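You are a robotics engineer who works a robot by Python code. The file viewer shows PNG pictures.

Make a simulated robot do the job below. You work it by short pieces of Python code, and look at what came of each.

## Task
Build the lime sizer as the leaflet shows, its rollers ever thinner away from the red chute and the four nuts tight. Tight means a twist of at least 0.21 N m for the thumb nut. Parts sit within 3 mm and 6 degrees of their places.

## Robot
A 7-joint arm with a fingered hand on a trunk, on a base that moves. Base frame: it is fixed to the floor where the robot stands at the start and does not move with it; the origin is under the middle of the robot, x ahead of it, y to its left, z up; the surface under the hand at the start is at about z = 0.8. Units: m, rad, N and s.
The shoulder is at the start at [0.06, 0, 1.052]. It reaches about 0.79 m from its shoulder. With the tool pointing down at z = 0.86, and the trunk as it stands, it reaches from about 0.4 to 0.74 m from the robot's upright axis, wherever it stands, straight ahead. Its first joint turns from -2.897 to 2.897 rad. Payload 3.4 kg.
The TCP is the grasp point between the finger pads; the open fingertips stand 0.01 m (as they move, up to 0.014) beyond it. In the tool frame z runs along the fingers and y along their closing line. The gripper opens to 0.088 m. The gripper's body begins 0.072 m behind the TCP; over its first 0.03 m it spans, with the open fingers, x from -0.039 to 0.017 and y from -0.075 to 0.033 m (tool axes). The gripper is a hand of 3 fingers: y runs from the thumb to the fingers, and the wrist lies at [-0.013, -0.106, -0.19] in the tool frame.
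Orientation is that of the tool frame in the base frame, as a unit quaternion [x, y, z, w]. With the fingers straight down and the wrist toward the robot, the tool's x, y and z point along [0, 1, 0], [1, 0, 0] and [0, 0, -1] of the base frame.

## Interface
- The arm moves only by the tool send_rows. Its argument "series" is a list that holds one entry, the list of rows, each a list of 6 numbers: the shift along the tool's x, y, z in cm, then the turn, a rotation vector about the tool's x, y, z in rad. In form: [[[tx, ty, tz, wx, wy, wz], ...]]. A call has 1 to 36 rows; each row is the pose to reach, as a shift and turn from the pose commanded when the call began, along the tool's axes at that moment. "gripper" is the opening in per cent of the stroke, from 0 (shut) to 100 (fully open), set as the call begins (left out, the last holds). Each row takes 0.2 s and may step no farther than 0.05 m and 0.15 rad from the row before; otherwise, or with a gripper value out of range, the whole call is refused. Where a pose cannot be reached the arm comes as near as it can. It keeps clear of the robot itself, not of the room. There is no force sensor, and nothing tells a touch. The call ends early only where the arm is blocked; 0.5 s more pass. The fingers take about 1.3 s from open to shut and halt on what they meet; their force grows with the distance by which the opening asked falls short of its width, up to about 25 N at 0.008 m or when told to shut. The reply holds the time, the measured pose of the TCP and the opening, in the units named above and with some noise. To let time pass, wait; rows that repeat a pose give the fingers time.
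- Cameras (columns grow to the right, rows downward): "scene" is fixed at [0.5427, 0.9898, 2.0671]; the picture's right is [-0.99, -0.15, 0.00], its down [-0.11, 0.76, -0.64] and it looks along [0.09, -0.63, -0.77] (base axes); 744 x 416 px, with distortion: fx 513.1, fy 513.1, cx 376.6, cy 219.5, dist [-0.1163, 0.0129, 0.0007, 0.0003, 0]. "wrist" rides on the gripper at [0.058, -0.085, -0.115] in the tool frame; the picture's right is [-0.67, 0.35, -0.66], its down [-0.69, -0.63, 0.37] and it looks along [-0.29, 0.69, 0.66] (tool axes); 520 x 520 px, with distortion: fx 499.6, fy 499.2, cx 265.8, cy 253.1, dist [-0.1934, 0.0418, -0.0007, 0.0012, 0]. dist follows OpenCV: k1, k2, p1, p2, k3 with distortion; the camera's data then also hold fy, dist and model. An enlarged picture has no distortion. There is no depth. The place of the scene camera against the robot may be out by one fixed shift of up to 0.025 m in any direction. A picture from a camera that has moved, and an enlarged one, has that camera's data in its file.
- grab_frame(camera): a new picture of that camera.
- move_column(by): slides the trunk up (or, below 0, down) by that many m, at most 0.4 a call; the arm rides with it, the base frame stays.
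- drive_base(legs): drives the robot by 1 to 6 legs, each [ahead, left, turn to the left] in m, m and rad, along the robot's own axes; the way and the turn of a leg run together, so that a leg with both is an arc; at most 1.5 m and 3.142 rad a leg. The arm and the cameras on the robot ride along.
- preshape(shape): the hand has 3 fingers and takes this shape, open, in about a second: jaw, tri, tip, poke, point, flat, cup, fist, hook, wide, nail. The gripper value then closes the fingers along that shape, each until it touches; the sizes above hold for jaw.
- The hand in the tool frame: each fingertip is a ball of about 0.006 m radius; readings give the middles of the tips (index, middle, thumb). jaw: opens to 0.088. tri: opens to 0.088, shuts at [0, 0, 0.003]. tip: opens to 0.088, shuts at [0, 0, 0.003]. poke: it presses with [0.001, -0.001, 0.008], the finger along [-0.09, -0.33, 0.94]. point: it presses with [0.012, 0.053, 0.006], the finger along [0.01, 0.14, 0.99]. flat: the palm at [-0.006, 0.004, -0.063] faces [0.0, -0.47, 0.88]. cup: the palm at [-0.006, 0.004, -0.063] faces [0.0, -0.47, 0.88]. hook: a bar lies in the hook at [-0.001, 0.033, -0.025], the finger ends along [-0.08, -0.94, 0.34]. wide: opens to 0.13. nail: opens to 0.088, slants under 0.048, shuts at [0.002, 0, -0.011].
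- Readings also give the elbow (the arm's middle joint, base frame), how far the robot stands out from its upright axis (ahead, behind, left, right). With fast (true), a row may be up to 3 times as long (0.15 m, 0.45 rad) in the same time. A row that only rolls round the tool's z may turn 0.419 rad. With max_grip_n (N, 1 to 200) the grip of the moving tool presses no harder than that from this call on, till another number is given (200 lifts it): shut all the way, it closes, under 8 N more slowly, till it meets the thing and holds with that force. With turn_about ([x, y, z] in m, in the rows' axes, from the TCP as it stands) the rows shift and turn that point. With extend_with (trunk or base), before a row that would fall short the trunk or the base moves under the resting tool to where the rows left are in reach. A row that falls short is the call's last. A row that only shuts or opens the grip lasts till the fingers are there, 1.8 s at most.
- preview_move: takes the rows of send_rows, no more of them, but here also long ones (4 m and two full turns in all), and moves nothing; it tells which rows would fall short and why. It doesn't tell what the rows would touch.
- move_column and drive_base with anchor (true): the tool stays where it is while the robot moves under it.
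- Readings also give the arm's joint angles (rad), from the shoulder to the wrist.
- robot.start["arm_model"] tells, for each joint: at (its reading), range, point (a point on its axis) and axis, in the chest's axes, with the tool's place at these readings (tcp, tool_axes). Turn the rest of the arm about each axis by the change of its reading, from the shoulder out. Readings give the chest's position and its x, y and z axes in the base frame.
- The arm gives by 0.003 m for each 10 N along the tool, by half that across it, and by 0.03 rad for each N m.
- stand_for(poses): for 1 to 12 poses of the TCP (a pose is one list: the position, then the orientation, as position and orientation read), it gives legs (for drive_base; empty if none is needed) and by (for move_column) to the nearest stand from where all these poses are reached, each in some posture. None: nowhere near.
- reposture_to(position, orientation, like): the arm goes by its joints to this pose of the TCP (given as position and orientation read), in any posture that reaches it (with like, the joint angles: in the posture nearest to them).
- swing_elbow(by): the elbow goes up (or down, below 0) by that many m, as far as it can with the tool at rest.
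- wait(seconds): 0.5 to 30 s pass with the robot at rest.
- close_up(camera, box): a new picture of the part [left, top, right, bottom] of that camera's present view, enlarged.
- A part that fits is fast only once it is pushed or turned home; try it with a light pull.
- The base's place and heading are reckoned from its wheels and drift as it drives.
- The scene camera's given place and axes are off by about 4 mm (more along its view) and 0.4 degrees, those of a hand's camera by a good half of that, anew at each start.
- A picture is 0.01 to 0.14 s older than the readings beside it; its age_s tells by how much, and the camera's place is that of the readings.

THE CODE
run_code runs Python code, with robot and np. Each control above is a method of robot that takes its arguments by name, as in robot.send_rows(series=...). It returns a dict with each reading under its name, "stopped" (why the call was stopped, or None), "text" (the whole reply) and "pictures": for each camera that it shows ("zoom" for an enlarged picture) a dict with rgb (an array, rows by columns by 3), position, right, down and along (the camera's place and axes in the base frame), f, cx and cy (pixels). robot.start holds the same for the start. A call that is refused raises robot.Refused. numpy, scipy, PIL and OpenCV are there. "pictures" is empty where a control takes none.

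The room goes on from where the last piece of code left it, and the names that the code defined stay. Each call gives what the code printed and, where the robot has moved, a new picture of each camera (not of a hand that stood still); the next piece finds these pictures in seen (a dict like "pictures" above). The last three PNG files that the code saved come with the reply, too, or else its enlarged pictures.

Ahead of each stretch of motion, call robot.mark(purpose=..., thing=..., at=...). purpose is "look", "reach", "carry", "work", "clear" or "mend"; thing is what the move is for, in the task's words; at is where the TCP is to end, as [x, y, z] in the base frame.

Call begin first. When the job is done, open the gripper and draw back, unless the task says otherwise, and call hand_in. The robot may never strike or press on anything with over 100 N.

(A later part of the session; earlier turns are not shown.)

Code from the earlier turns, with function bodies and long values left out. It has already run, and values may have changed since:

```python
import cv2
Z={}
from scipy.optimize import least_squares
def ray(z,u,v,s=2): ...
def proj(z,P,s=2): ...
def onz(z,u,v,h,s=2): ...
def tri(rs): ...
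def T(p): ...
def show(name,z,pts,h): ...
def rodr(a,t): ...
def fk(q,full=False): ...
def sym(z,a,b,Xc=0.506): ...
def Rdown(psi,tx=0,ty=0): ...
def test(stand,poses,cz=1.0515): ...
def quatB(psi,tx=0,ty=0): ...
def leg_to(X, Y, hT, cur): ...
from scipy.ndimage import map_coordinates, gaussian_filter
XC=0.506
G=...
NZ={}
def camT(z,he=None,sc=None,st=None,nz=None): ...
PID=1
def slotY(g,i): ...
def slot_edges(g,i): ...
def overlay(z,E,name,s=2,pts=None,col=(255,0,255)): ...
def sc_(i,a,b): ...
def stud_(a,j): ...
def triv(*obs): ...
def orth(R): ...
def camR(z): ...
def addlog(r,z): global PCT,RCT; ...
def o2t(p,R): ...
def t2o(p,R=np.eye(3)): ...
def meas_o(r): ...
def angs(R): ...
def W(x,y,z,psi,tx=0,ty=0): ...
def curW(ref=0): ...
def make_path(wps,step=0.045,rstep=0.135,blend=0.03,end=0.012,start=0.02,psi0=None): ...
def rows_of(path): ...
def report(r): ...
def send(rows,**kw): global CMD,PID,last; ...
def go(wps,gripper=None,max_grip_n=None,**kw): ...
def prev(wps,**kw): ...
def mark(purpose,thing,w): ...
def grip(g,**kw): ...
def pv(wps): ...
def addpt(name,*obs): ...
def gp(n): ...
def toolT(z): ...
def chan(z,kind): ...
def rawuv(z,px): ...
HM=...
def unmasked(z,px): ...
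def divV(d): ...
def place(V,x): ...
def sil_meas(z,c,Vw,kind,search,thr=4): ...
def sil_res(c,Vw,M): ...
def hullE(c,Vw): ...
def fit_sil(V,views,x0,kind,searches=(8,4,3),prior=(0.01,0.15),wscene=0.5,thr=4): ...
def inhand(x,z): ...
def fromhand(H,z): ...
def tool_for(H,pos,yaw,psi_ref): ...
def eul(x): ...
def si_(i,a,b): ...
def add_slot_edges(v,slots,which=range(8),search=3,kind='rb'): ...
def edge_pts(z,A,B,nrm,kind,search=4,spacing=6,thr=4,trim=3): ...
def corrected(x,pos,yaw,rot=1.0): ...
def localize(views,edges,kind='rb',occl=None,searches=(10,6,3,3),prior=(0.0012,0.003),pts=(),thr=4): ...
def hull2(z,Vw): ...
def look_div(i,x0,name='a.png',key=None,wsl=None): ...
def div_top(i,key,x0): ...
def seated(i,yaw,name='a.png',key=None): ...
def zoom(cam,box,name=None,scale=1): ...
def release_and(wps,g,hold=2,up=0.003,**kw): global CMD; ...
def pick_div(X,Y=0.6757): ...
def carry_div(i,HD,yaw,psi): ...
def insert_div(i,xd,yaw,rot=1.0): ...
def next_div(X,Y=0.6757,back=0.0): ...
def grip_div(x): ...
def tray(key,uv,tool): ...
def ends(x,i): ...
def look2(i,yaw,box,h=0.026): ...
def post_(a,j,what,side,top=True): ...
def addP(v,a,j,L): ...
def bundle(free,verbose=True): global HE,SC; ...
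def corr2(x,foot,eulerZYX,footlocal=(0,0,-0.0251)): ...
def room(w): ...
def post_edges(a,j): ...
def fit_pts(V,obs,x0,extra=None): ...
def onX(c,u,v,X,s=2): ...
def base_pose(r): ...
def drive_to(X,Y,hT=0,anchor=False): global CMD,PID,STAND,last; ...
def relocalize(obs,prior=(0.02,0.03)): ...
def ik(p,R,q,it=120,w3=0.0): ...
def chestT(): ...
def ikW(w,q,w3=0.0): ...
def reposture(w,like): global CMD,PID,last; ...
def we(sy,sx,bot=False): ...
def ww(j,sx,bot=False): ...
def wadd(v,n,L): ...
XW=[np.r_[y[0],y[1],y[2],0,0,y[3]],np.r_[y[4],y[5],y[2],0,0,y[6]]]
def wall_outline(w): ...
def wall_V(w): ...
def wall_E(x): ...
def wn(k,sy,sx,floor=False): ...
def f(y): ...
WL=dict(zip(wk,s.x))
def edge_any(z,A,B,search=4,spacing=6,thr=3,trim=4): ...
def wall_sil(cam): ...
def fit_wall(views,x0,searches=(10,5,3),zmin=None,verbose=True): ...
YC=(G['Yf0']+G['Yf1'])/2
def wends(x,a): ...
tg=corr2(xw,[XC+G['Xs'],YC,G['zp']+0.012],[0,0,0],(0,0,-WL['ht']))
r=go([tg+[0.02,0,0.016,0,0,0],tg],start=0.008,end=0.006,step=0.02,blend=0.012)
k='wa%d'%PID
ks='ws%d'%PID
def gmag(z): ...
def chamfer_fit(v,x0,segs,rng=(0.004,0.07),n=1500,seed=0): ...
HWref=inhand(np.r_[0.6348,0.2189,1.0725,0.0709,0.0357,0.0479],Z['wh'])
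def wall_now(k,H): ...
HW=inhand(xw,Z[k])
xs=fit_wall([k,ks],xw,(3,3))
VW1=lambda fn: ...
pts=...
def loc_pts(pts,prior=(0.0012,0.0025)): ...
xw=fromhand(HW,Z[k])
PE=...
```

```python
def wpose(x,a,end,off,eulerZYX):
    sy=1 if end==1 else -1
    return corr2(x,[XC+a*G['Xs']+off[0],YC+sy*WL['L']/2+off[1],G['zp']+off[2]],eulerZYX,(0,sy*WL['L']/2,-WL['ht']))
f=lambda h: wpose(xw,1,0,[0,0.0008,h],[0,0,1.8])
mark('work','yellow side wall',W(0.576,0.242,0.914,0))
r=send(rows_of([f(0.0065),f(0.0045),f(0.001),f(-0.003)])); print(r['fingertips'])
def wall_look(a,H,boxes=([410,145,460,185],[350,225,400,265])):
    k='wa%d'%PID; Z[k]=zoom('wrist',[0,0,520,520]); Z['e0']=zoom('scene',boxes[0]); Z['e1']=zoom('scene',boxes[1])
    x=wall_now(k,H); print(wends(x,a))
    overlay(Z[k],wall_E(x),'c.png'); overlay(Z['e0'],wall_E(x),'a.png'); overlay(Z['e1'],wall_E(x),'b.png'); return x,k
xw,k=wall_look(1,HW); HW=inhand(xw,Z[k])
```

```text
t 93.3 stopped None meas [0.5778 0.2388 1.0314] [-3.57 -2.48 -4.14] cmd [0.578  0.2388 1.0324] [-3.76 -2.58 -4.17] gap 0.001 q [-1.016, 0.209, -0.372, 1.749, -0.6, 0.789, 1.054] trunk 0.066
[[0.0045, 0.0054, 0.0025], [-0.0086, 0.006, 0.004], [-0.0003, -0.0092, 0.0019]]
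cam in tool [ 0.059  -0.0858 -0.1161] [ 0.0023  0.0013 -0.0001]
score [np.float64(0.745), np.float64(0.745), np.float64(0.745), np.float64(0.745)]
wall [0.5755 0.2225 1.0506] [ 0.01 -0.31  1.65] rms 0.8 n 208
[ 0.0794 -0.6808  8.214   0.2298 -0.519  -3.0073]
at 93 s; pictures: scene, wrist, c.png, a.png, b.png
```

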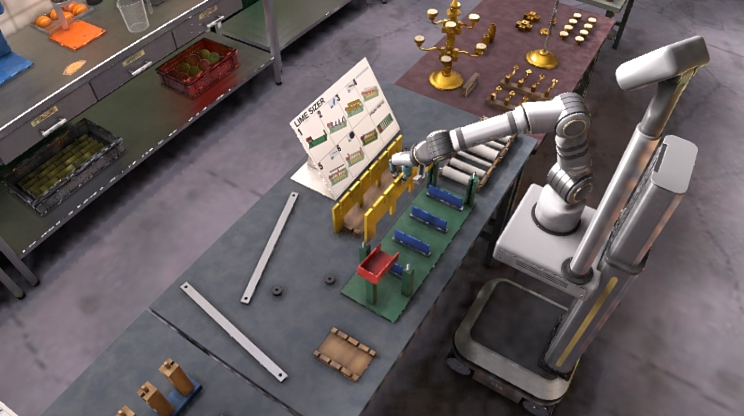

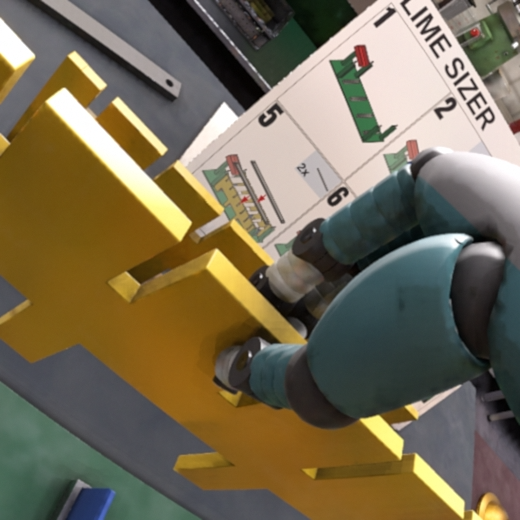

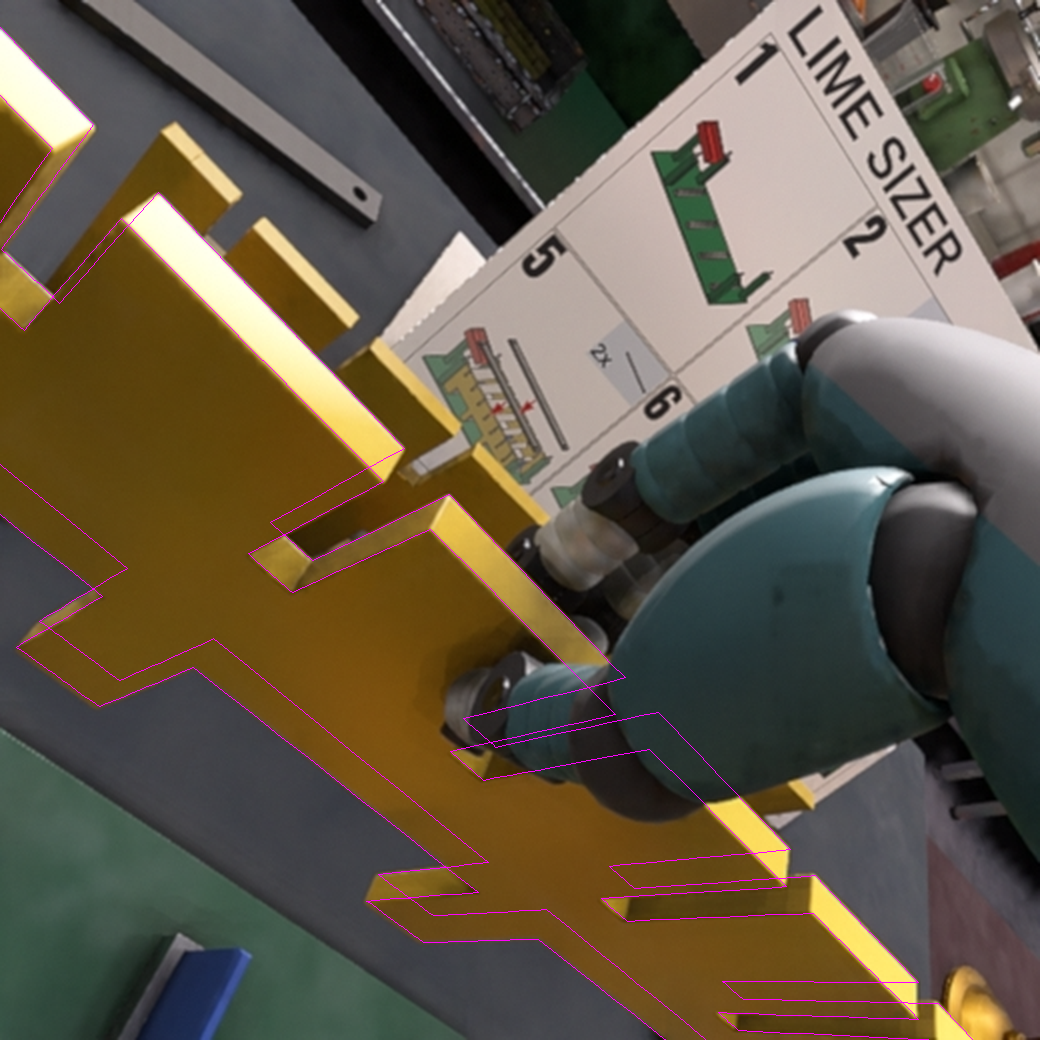

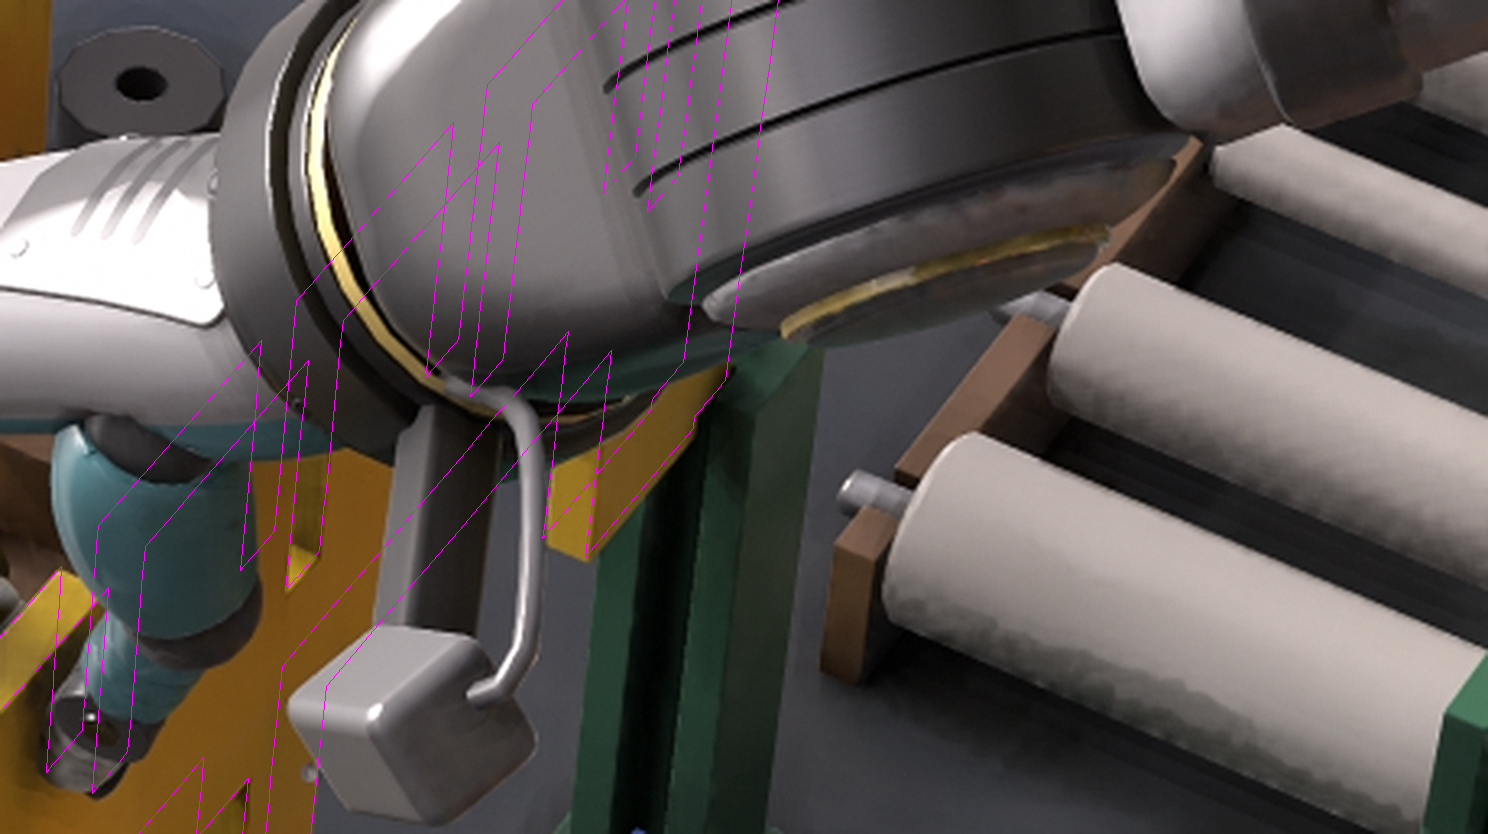

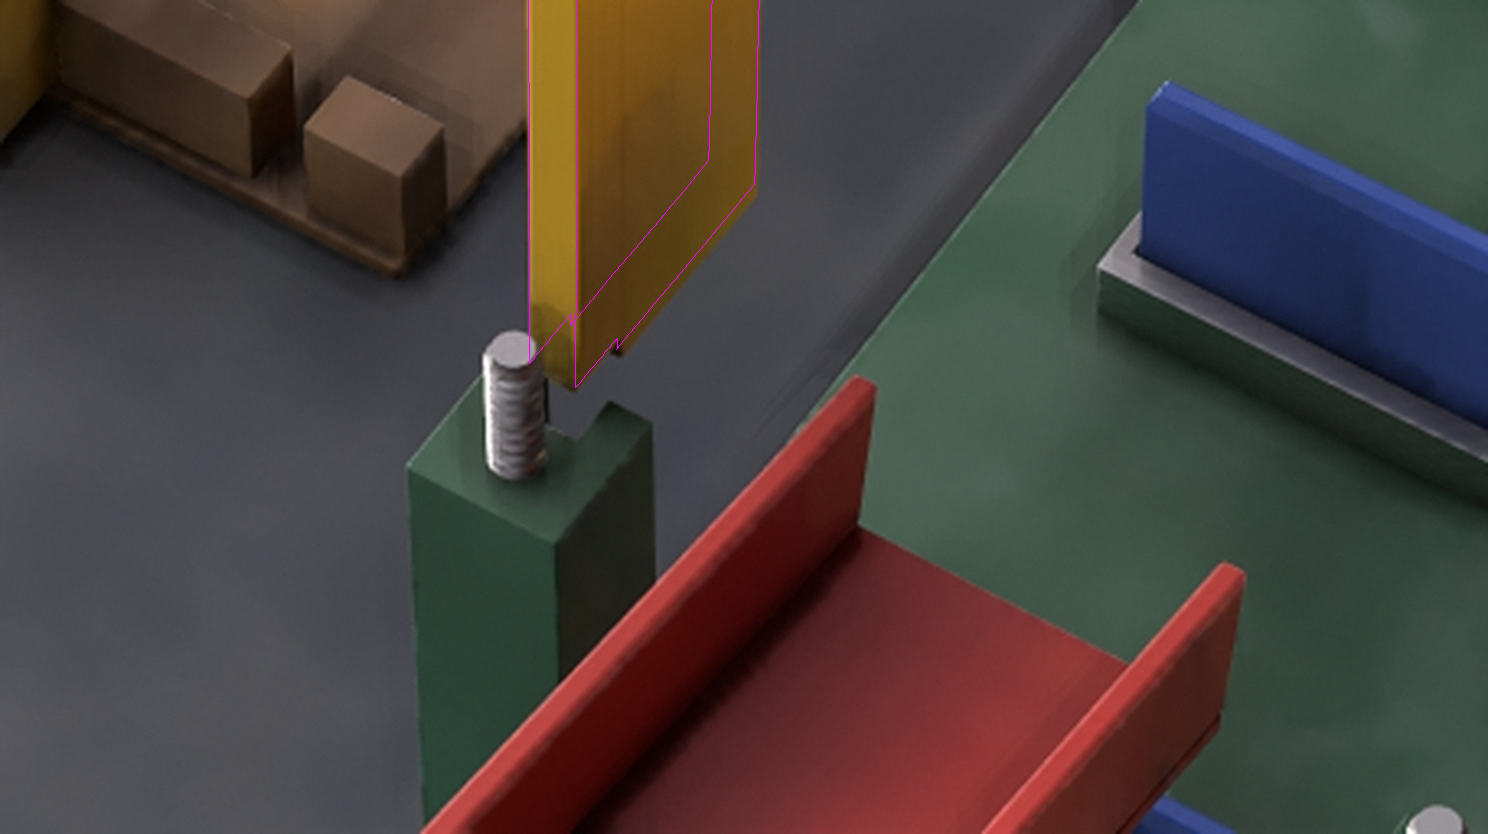

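```python
def wmid(x,a,off,eulerZYX): return corr2(x,[XC+a*G['Xs']+off[0],YC+off[1],G['zp']+off[2]],eulerZYX,(0,0,-WL['ht']))
r=send(rows_of([wmid(xw,1,[0,-0.0005,h],[0,0,p]) for h,p in [(0.0,1.3),(-0.003,1.0),(-0.007,0.7),(-0.012,0.3),(-0.018,0.0)]])); print(r['fingertips'])
xw,k=wall_look(1,HW); HW=inhand(xw,Z[k])
```

```text
t 94.8 stopped None meas [0.5783 0.2402 1.0111] [-3.67 -2.21 -5.71] cmd [0.5784 0.2417 1.0114] [-3.73 -2.38 -5.84] gap 0.001 q [-1.025, 0.26, -0.37, 1.756, -0.625, 0.77, 1.094] trunk 0.066
[[0.0045, 0.0054, 0.0025], [-0.0089, 0.0051, 0.0029], [0.0003, -0.0101, 0.0022]]
cam in tool [ 0.0601 -0.0868 -0.1159] [ 0.0023  0.0014 -0.0018]
score [np.float64(0.744), np.float64(0.744), np.float64(0.744), np.float64(0.744)]
wall [0.575  0.2253 1.0305] [-0.02 -0.08  0.47] rms 0.81 n 207
[ -0.7846  -0.1131 -16.0387  -0.9053  -0.1001 -19.2091]
at 95 s; pictures: scene, wrist, c.png, a.png, b.png
```

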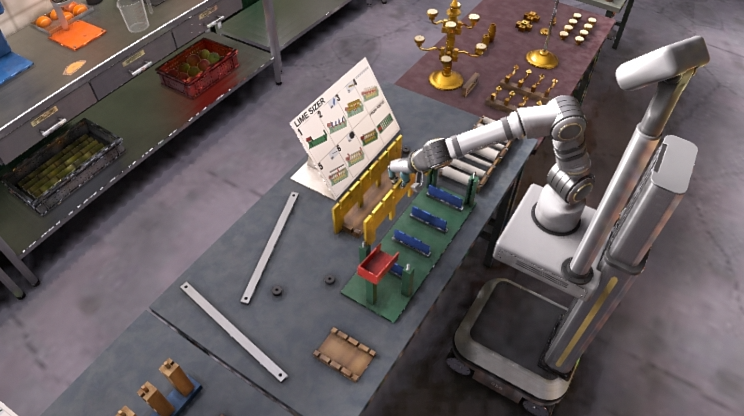

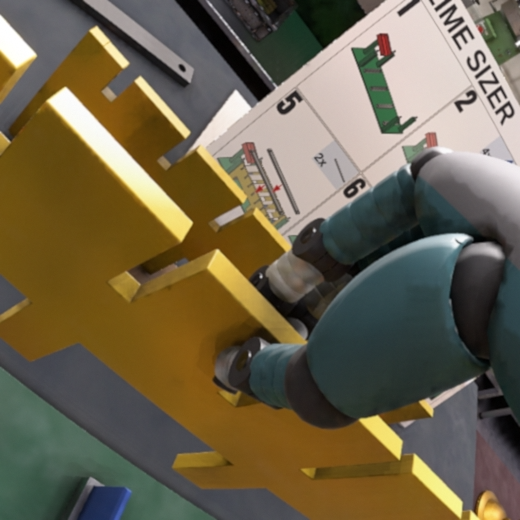

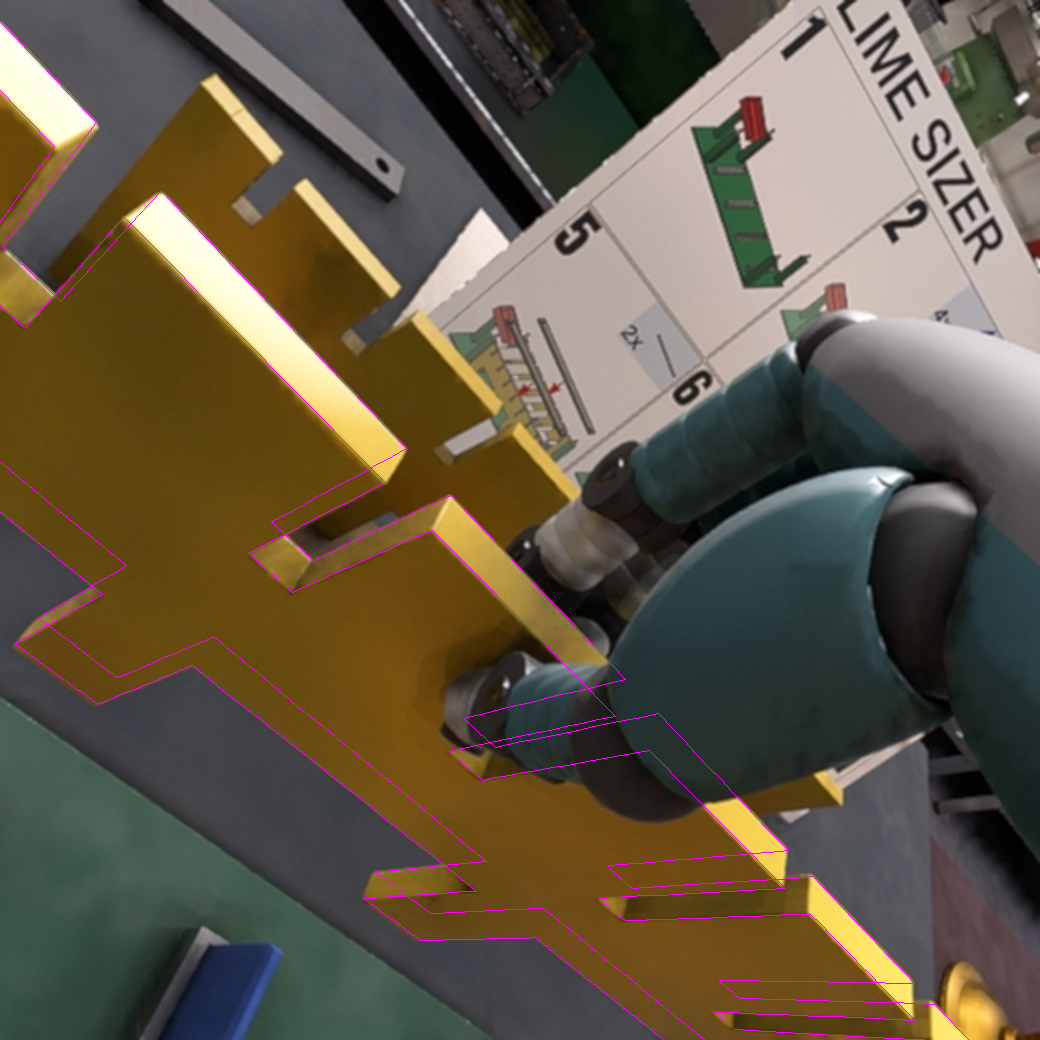

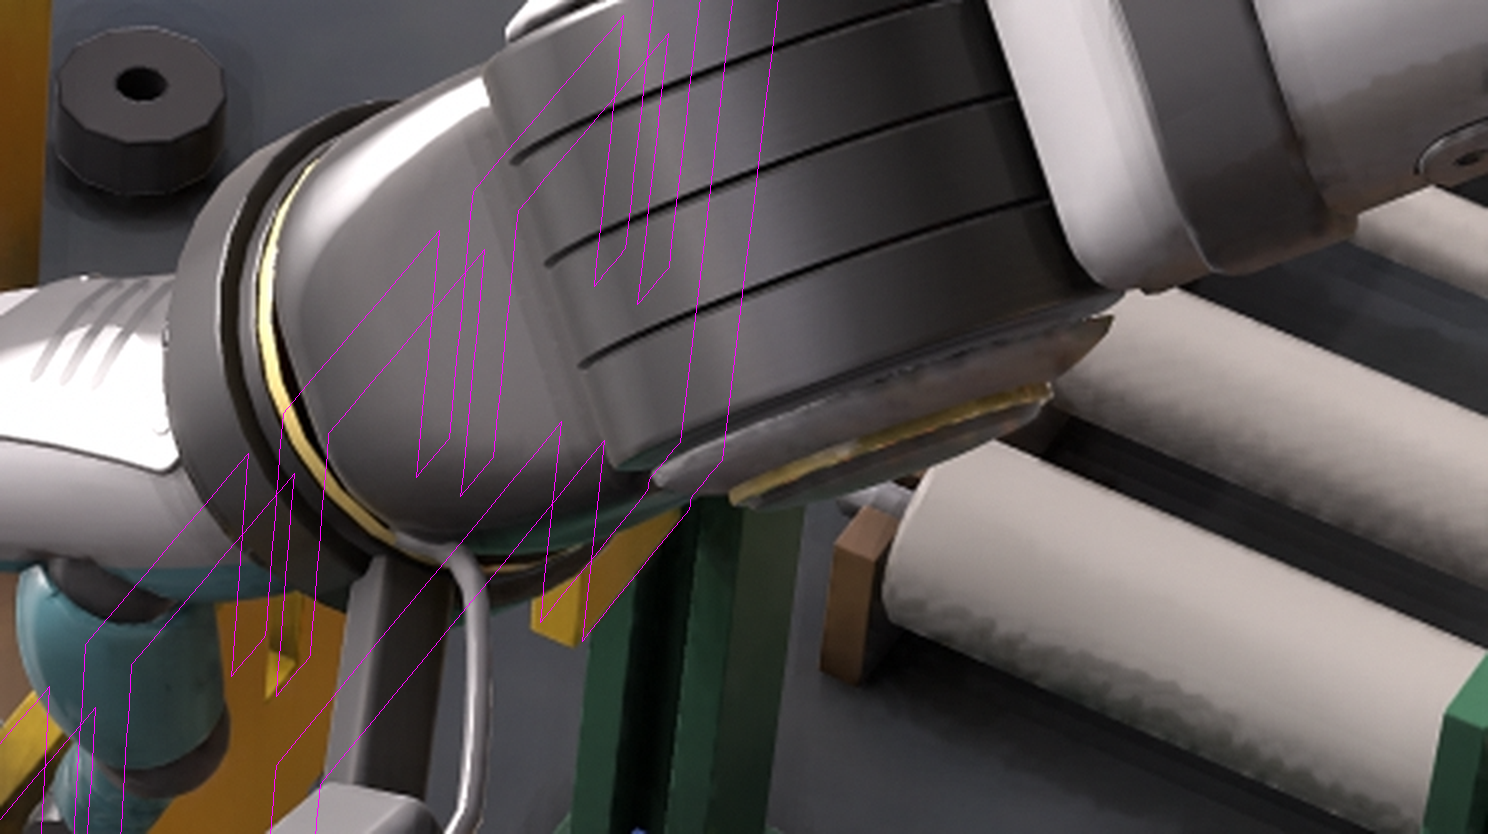

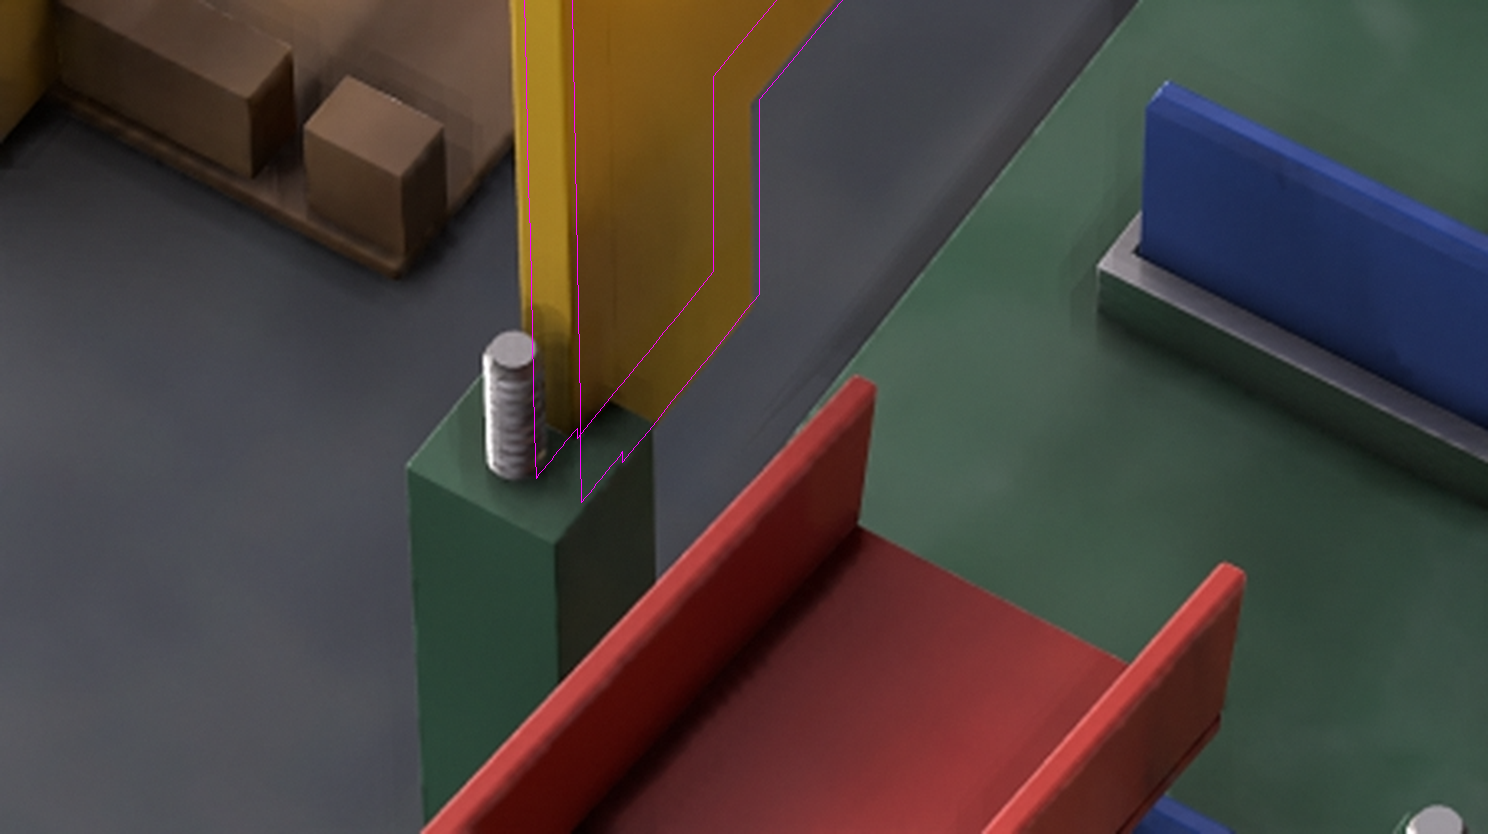

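```python
a=wmid(xw,1,[-0.0010,-0.0003,-0.04],[0,0,0]); b=a+[0,0,-(1.0305-0.9314+0.002)+(0.04-0.0176),0,0,0]
r=go([a,b],step=0.02,start=0.008,end=0.003,blend=0.005); print(r['fingertips'])
xw,k=wall_look(1,HW,([400,165,480,215],[350,215,420,275])); print(xw[2]-G['zp'],inhand(xw,Z[k])[0])
```

```text
9 rows
t 96.8 stopped None meas [0.5775 0.2428 0.9119] [-3.67 -2.32 -6.44] cmd [0.5784 0.2423 0.9102] [-3.7  -2.33 -6.31] gap 0.0008 q [-1.059, 0.452, -0.414, 1.862, -0.75, 0.539, 1.34] trunk 0.066
[[0.0054, 0.0044, 0.003], [-0.0106, 0.0064, 0.0033], [0.0003, -0.0101, 0.0022]]
cam in tool [ 0.0577 -0.0857 -0.1154] [ 0.0038 -0.0015 -0.0015]
score [np.float64(0.714), np.float64(0.714), np.float64(0.714), np.float64(0.714)]
wall [0.5748 0.2259 0.9314] [-0.32 -0.59 -0.13] rms 1.05 n 204
[   1.1161   -0.7574 -117.1013   -1.0475   -0.7503 -116.185 ]
-0.0005360056024273918 [-0.0187 -0.0018 -0.0171]
at 97 s; pictures: scene, wrist, c.png, a.png, b.png
```

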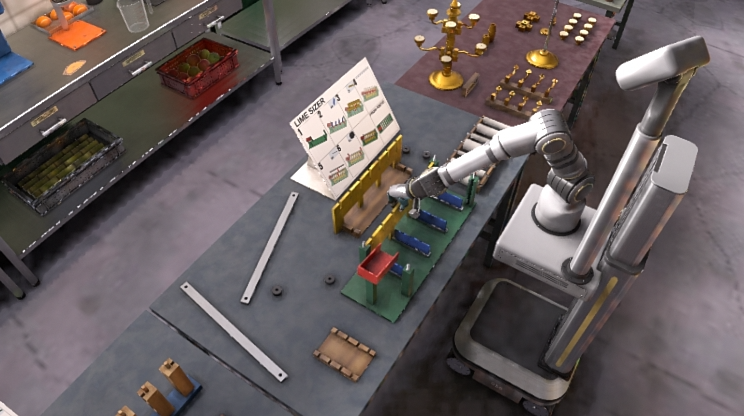

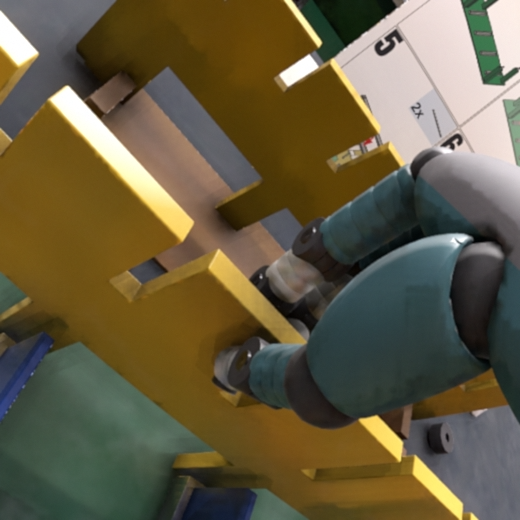

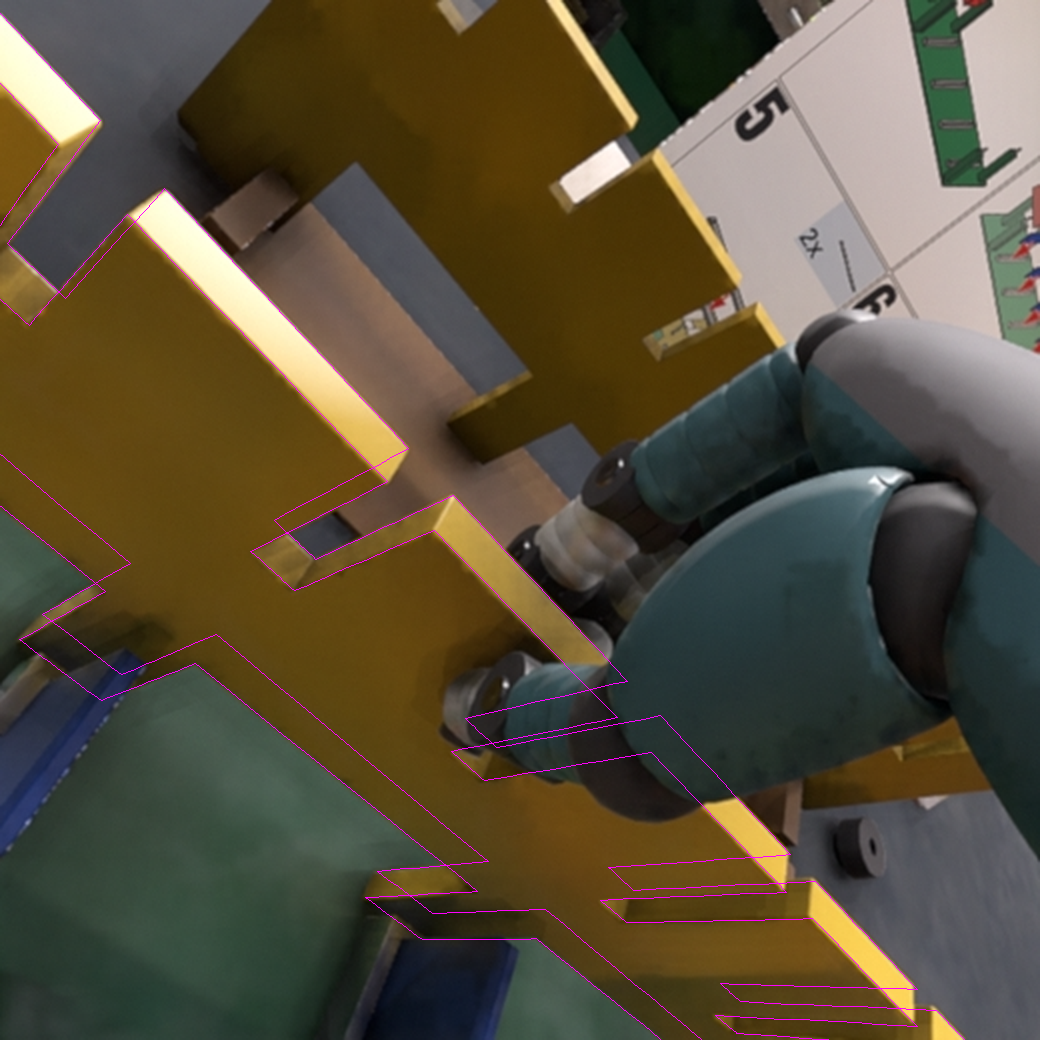

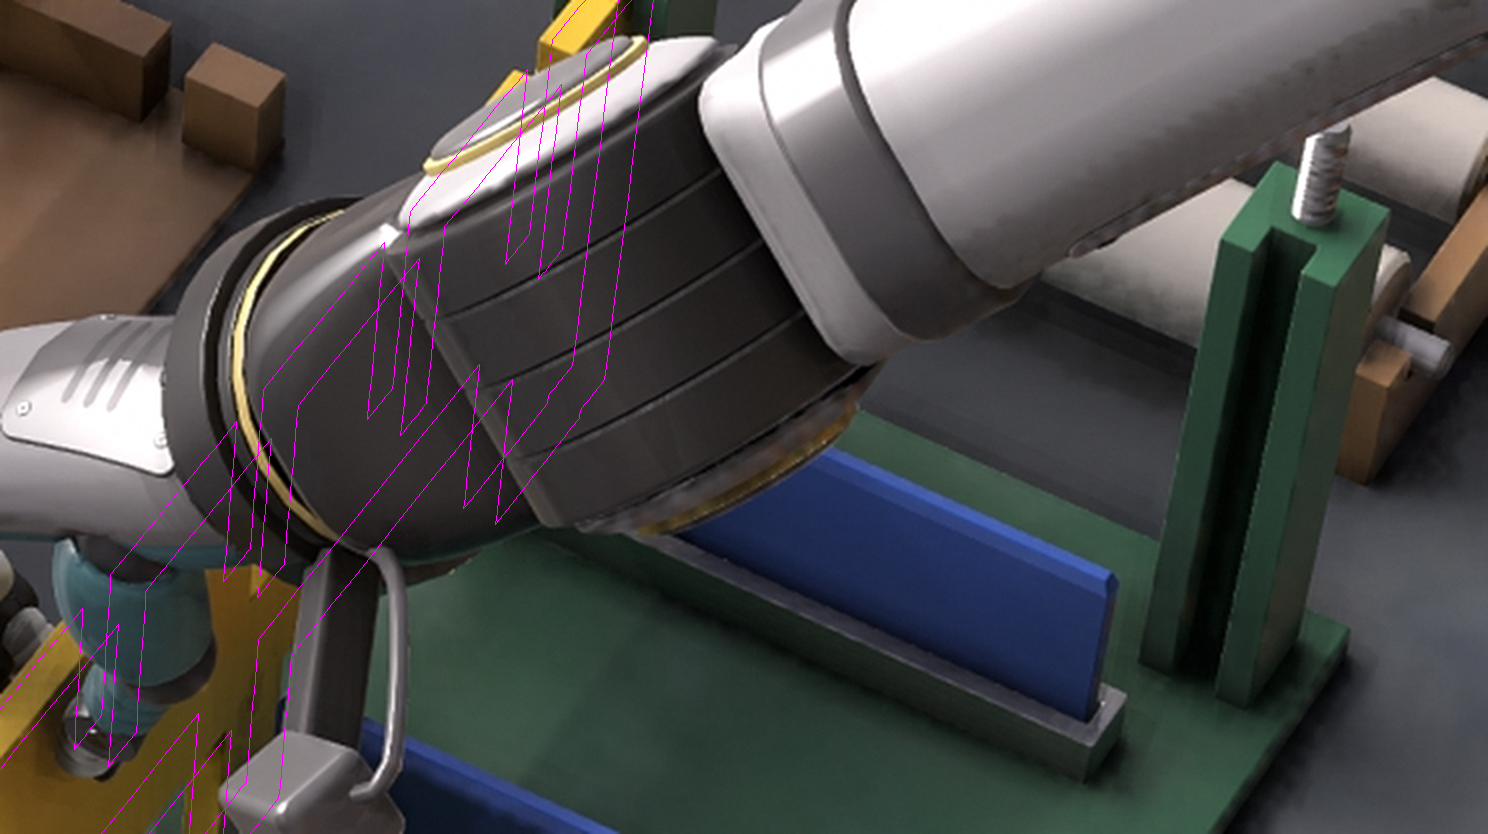

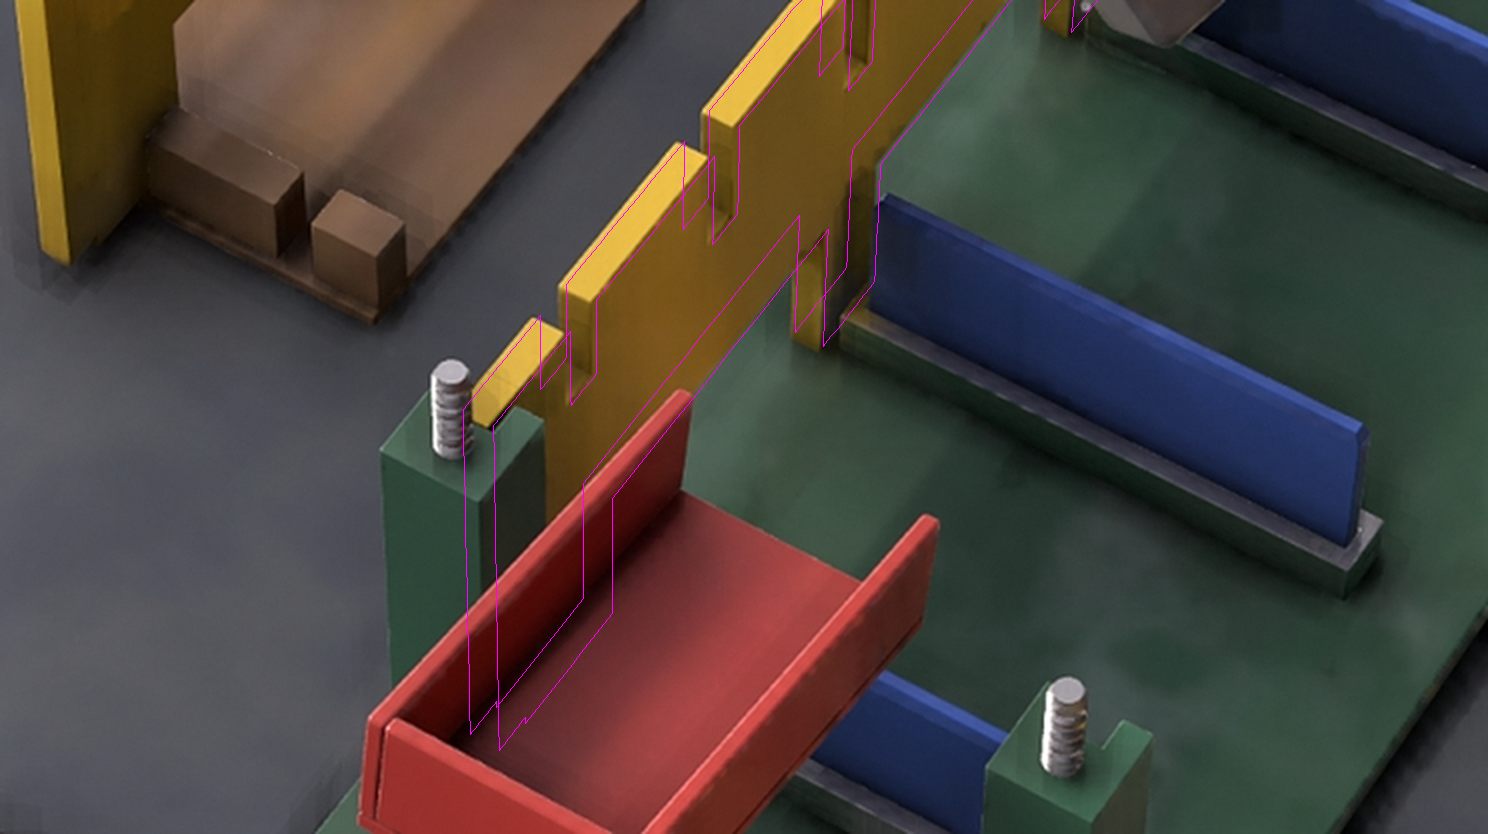

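```python
c=curW(0); tg=W(0.7303,0.1815,0.9095,0); mark('reach','yellow side wall',tg)
wps=[c+[0,0,0.06,0,0,0],W(0.66,0.21,0.995,-1,-1,-2),W(0.7303,0.1815,0.975,0),tg]
r=release_and(wps,21,hold=2,up=0.0015,blend=[0.025,0.04,0.025],end=0.008,start=0.012)
k='wa%d'%PID; Z[k]=zoom('wrist',[0,0,520,520]); x=fit_wall([k],chamfer_fit(k,XW[1],[(A,B) for A,B,_ in wall_sil('wrist')]),(3,3)); print(inhand(x,Z[k])[0])
overlay(Z[k],wall_E(x),'a.png'); Z['w1in']=zoom('scene',[350,160,474,275],'b.png',2)
```

```text
13 rows
t 99.7 stopped None meas [0.7315 0.1805 0.9109] [-0.03  0.03 -0.25] cmd [0.7303 0.1815 0.9095] [-0.  0.  0.] gap 0.017 q [-0.469, 0.747, -0.182, 1.333, -0.227, 0.473, 0.546] trunk 0.066
cam in tool [ 0.0592 -0.0853 -0.1143] [ 0.0034  0.0013 -0.0029]
score [np.float64(0.723), np.float64(0.723), np.float64(0.723), np.float64(0.723)]
wall [0.7312 0.1648 0.9274] [-0.04 -0.44  0.02] rms 0.91 n 203
[-0.0167 -0.0018 -0.0168]
at 100 s; pictures: scene, wrist, a.png, b.png
```

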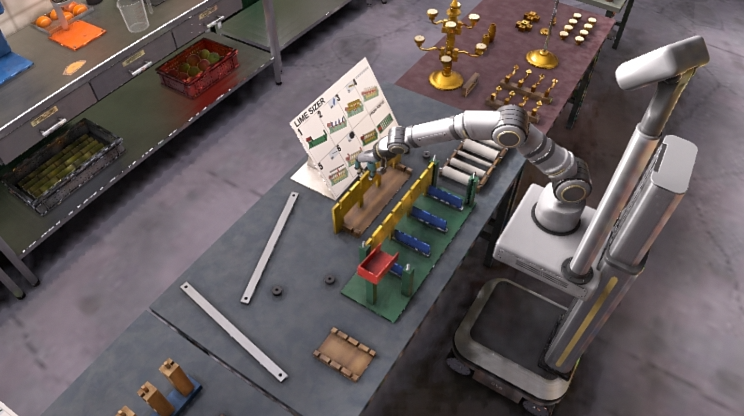

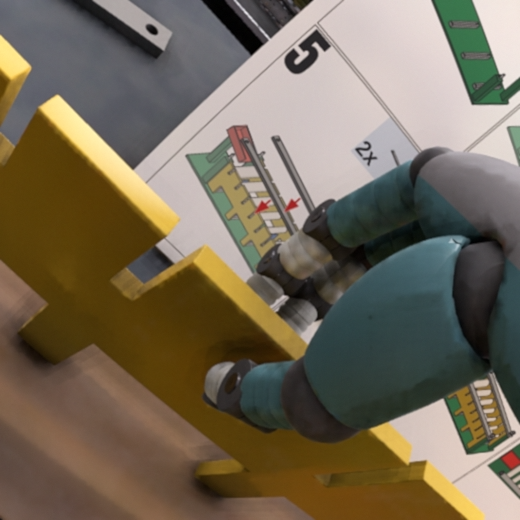

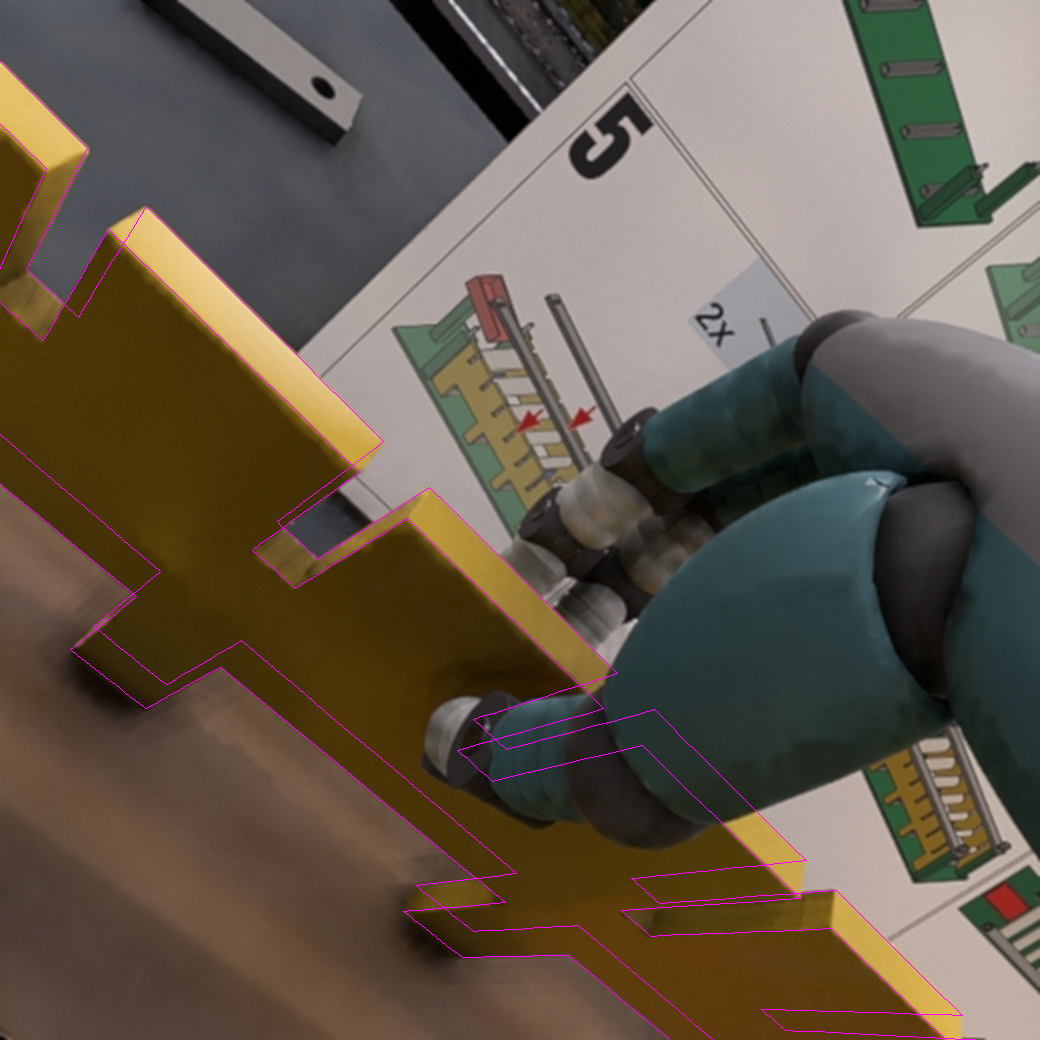

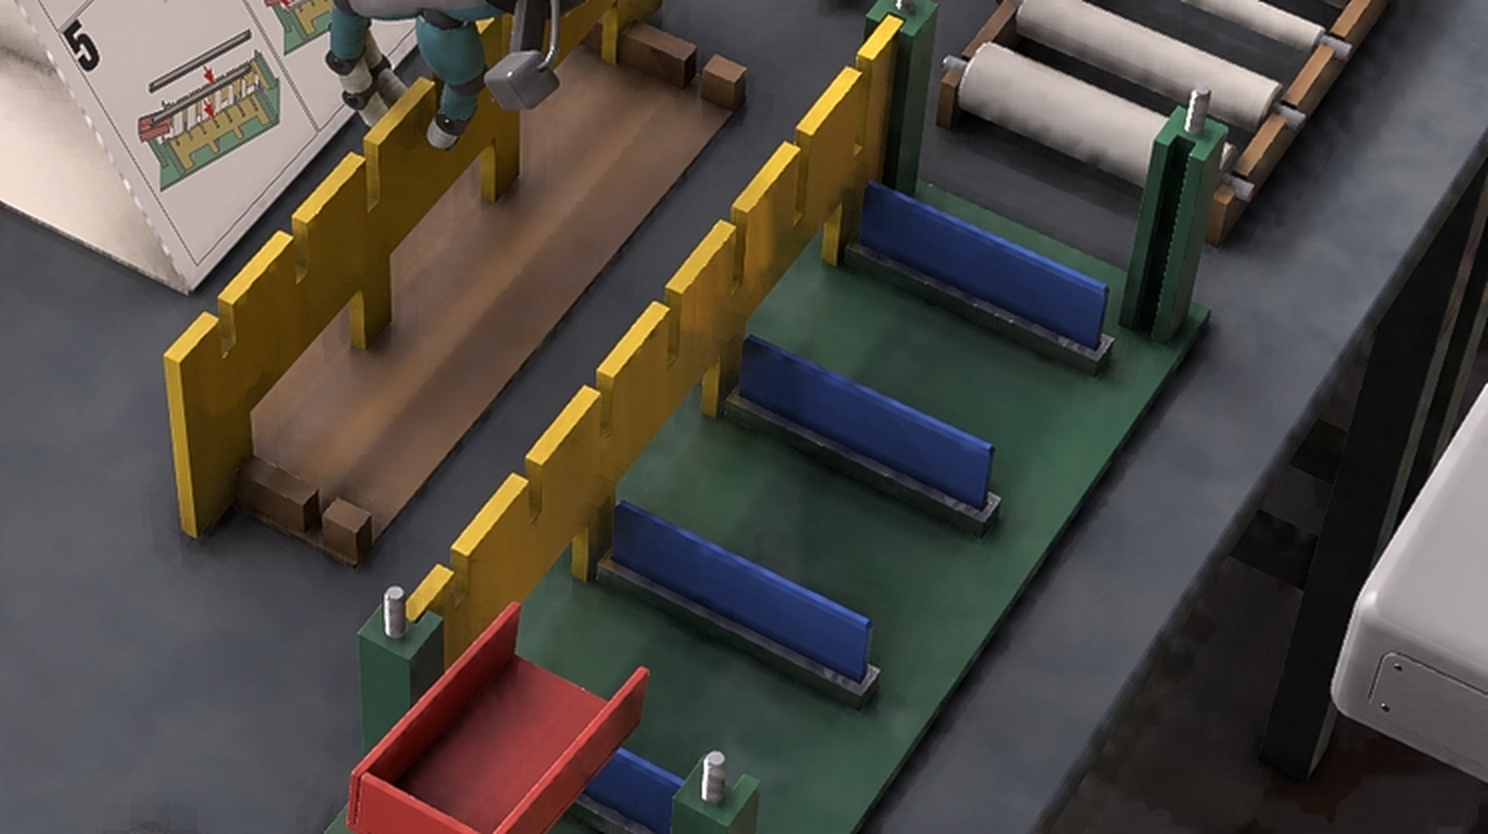

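```python
r=grip(0,max_grip_n=20); print(r['fingertips'])
c=curW(0); tg=W(0.438,0.2415,1.057,-2,-2,-4.5); mark('carry','yellow side wall',W(0.437,0.242,0.912,0))
wps=[c+[0,0,0.06,0,0,0],W(0.67,0.225,1.088,-1,-1,-4),W(0.45,0.2415,1.088,-2,-2,-4.5),tg]
prev(wps,start=0.008,end=0.008,step=0.038,blend=[0.03,0.05,0.02])
r=go(wps,start=0.008,end=0.008,step=0.038,blend=[0.03,0.05,0.02]); print(r['fingertips'])
xw,k=wall_look(-1,HW,([440,150,500,200],[385,240,435,285])); HW=inhand(xw,Z[k]); print(HW[0])
```

```text
t 100.9 stopped None meas [0.7315 0.1804 0.9104] [-0.03  0.03 -0.25] cmd [0.7303 0.1815 0.9095] [-0.  0.  0.] gap 0.0016 q [-0.469, 0.749, -0.183, 1.335, -0.229, 0.471, 0.548] trunk 0.066
[[0.0082, 0.0049, 0.0033], [-0.0087, 0.0058, 0.003], [0.0016, -0.0094, 0.0033]]
16 rows: every row is in reach
fingertips at the last pose, as now bent (base frame): [[0.506, 0.036, 1.053], [0.499, 0.02, 1.055], [0.49, 0.036, 1.054]]
16 rows
t 104.6 stopped None meas [0.4374 0.2417 1.0572] [-1.98 -2.06 -4.76] cmd [0.438  0.2415 1.057 ] [-2.  -2.  -4.5] gap 0.001 q [-1.002, -0.171, -0.009, 2.079, -0.73, 1.037, 1.326] trunk 0.066
[[0.0062, 0.0056, 0.0044], [-0.0091, 0.0064, 0.0045], [-0.0004, -0.0084, 0.0027]]
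cam in tool [ 0.0583 -0.0857 -0.1145] [0.0005 0.     0.0006]
score [np.float64(0.731), np.float64(0.731), np.float64(0.731), np.float64(0.731)]
wall [0.4368 0.2242 1.0726] [1.05 0.88 3.16] rms 0.76 n 205
[-4.538   3.8227 35.428   2.2709  4.4741 13.9766]
[-0.0186  0.     -0.0144]
at 105 s; pictures: scene, wrist, c.png, a.png, b.png
```

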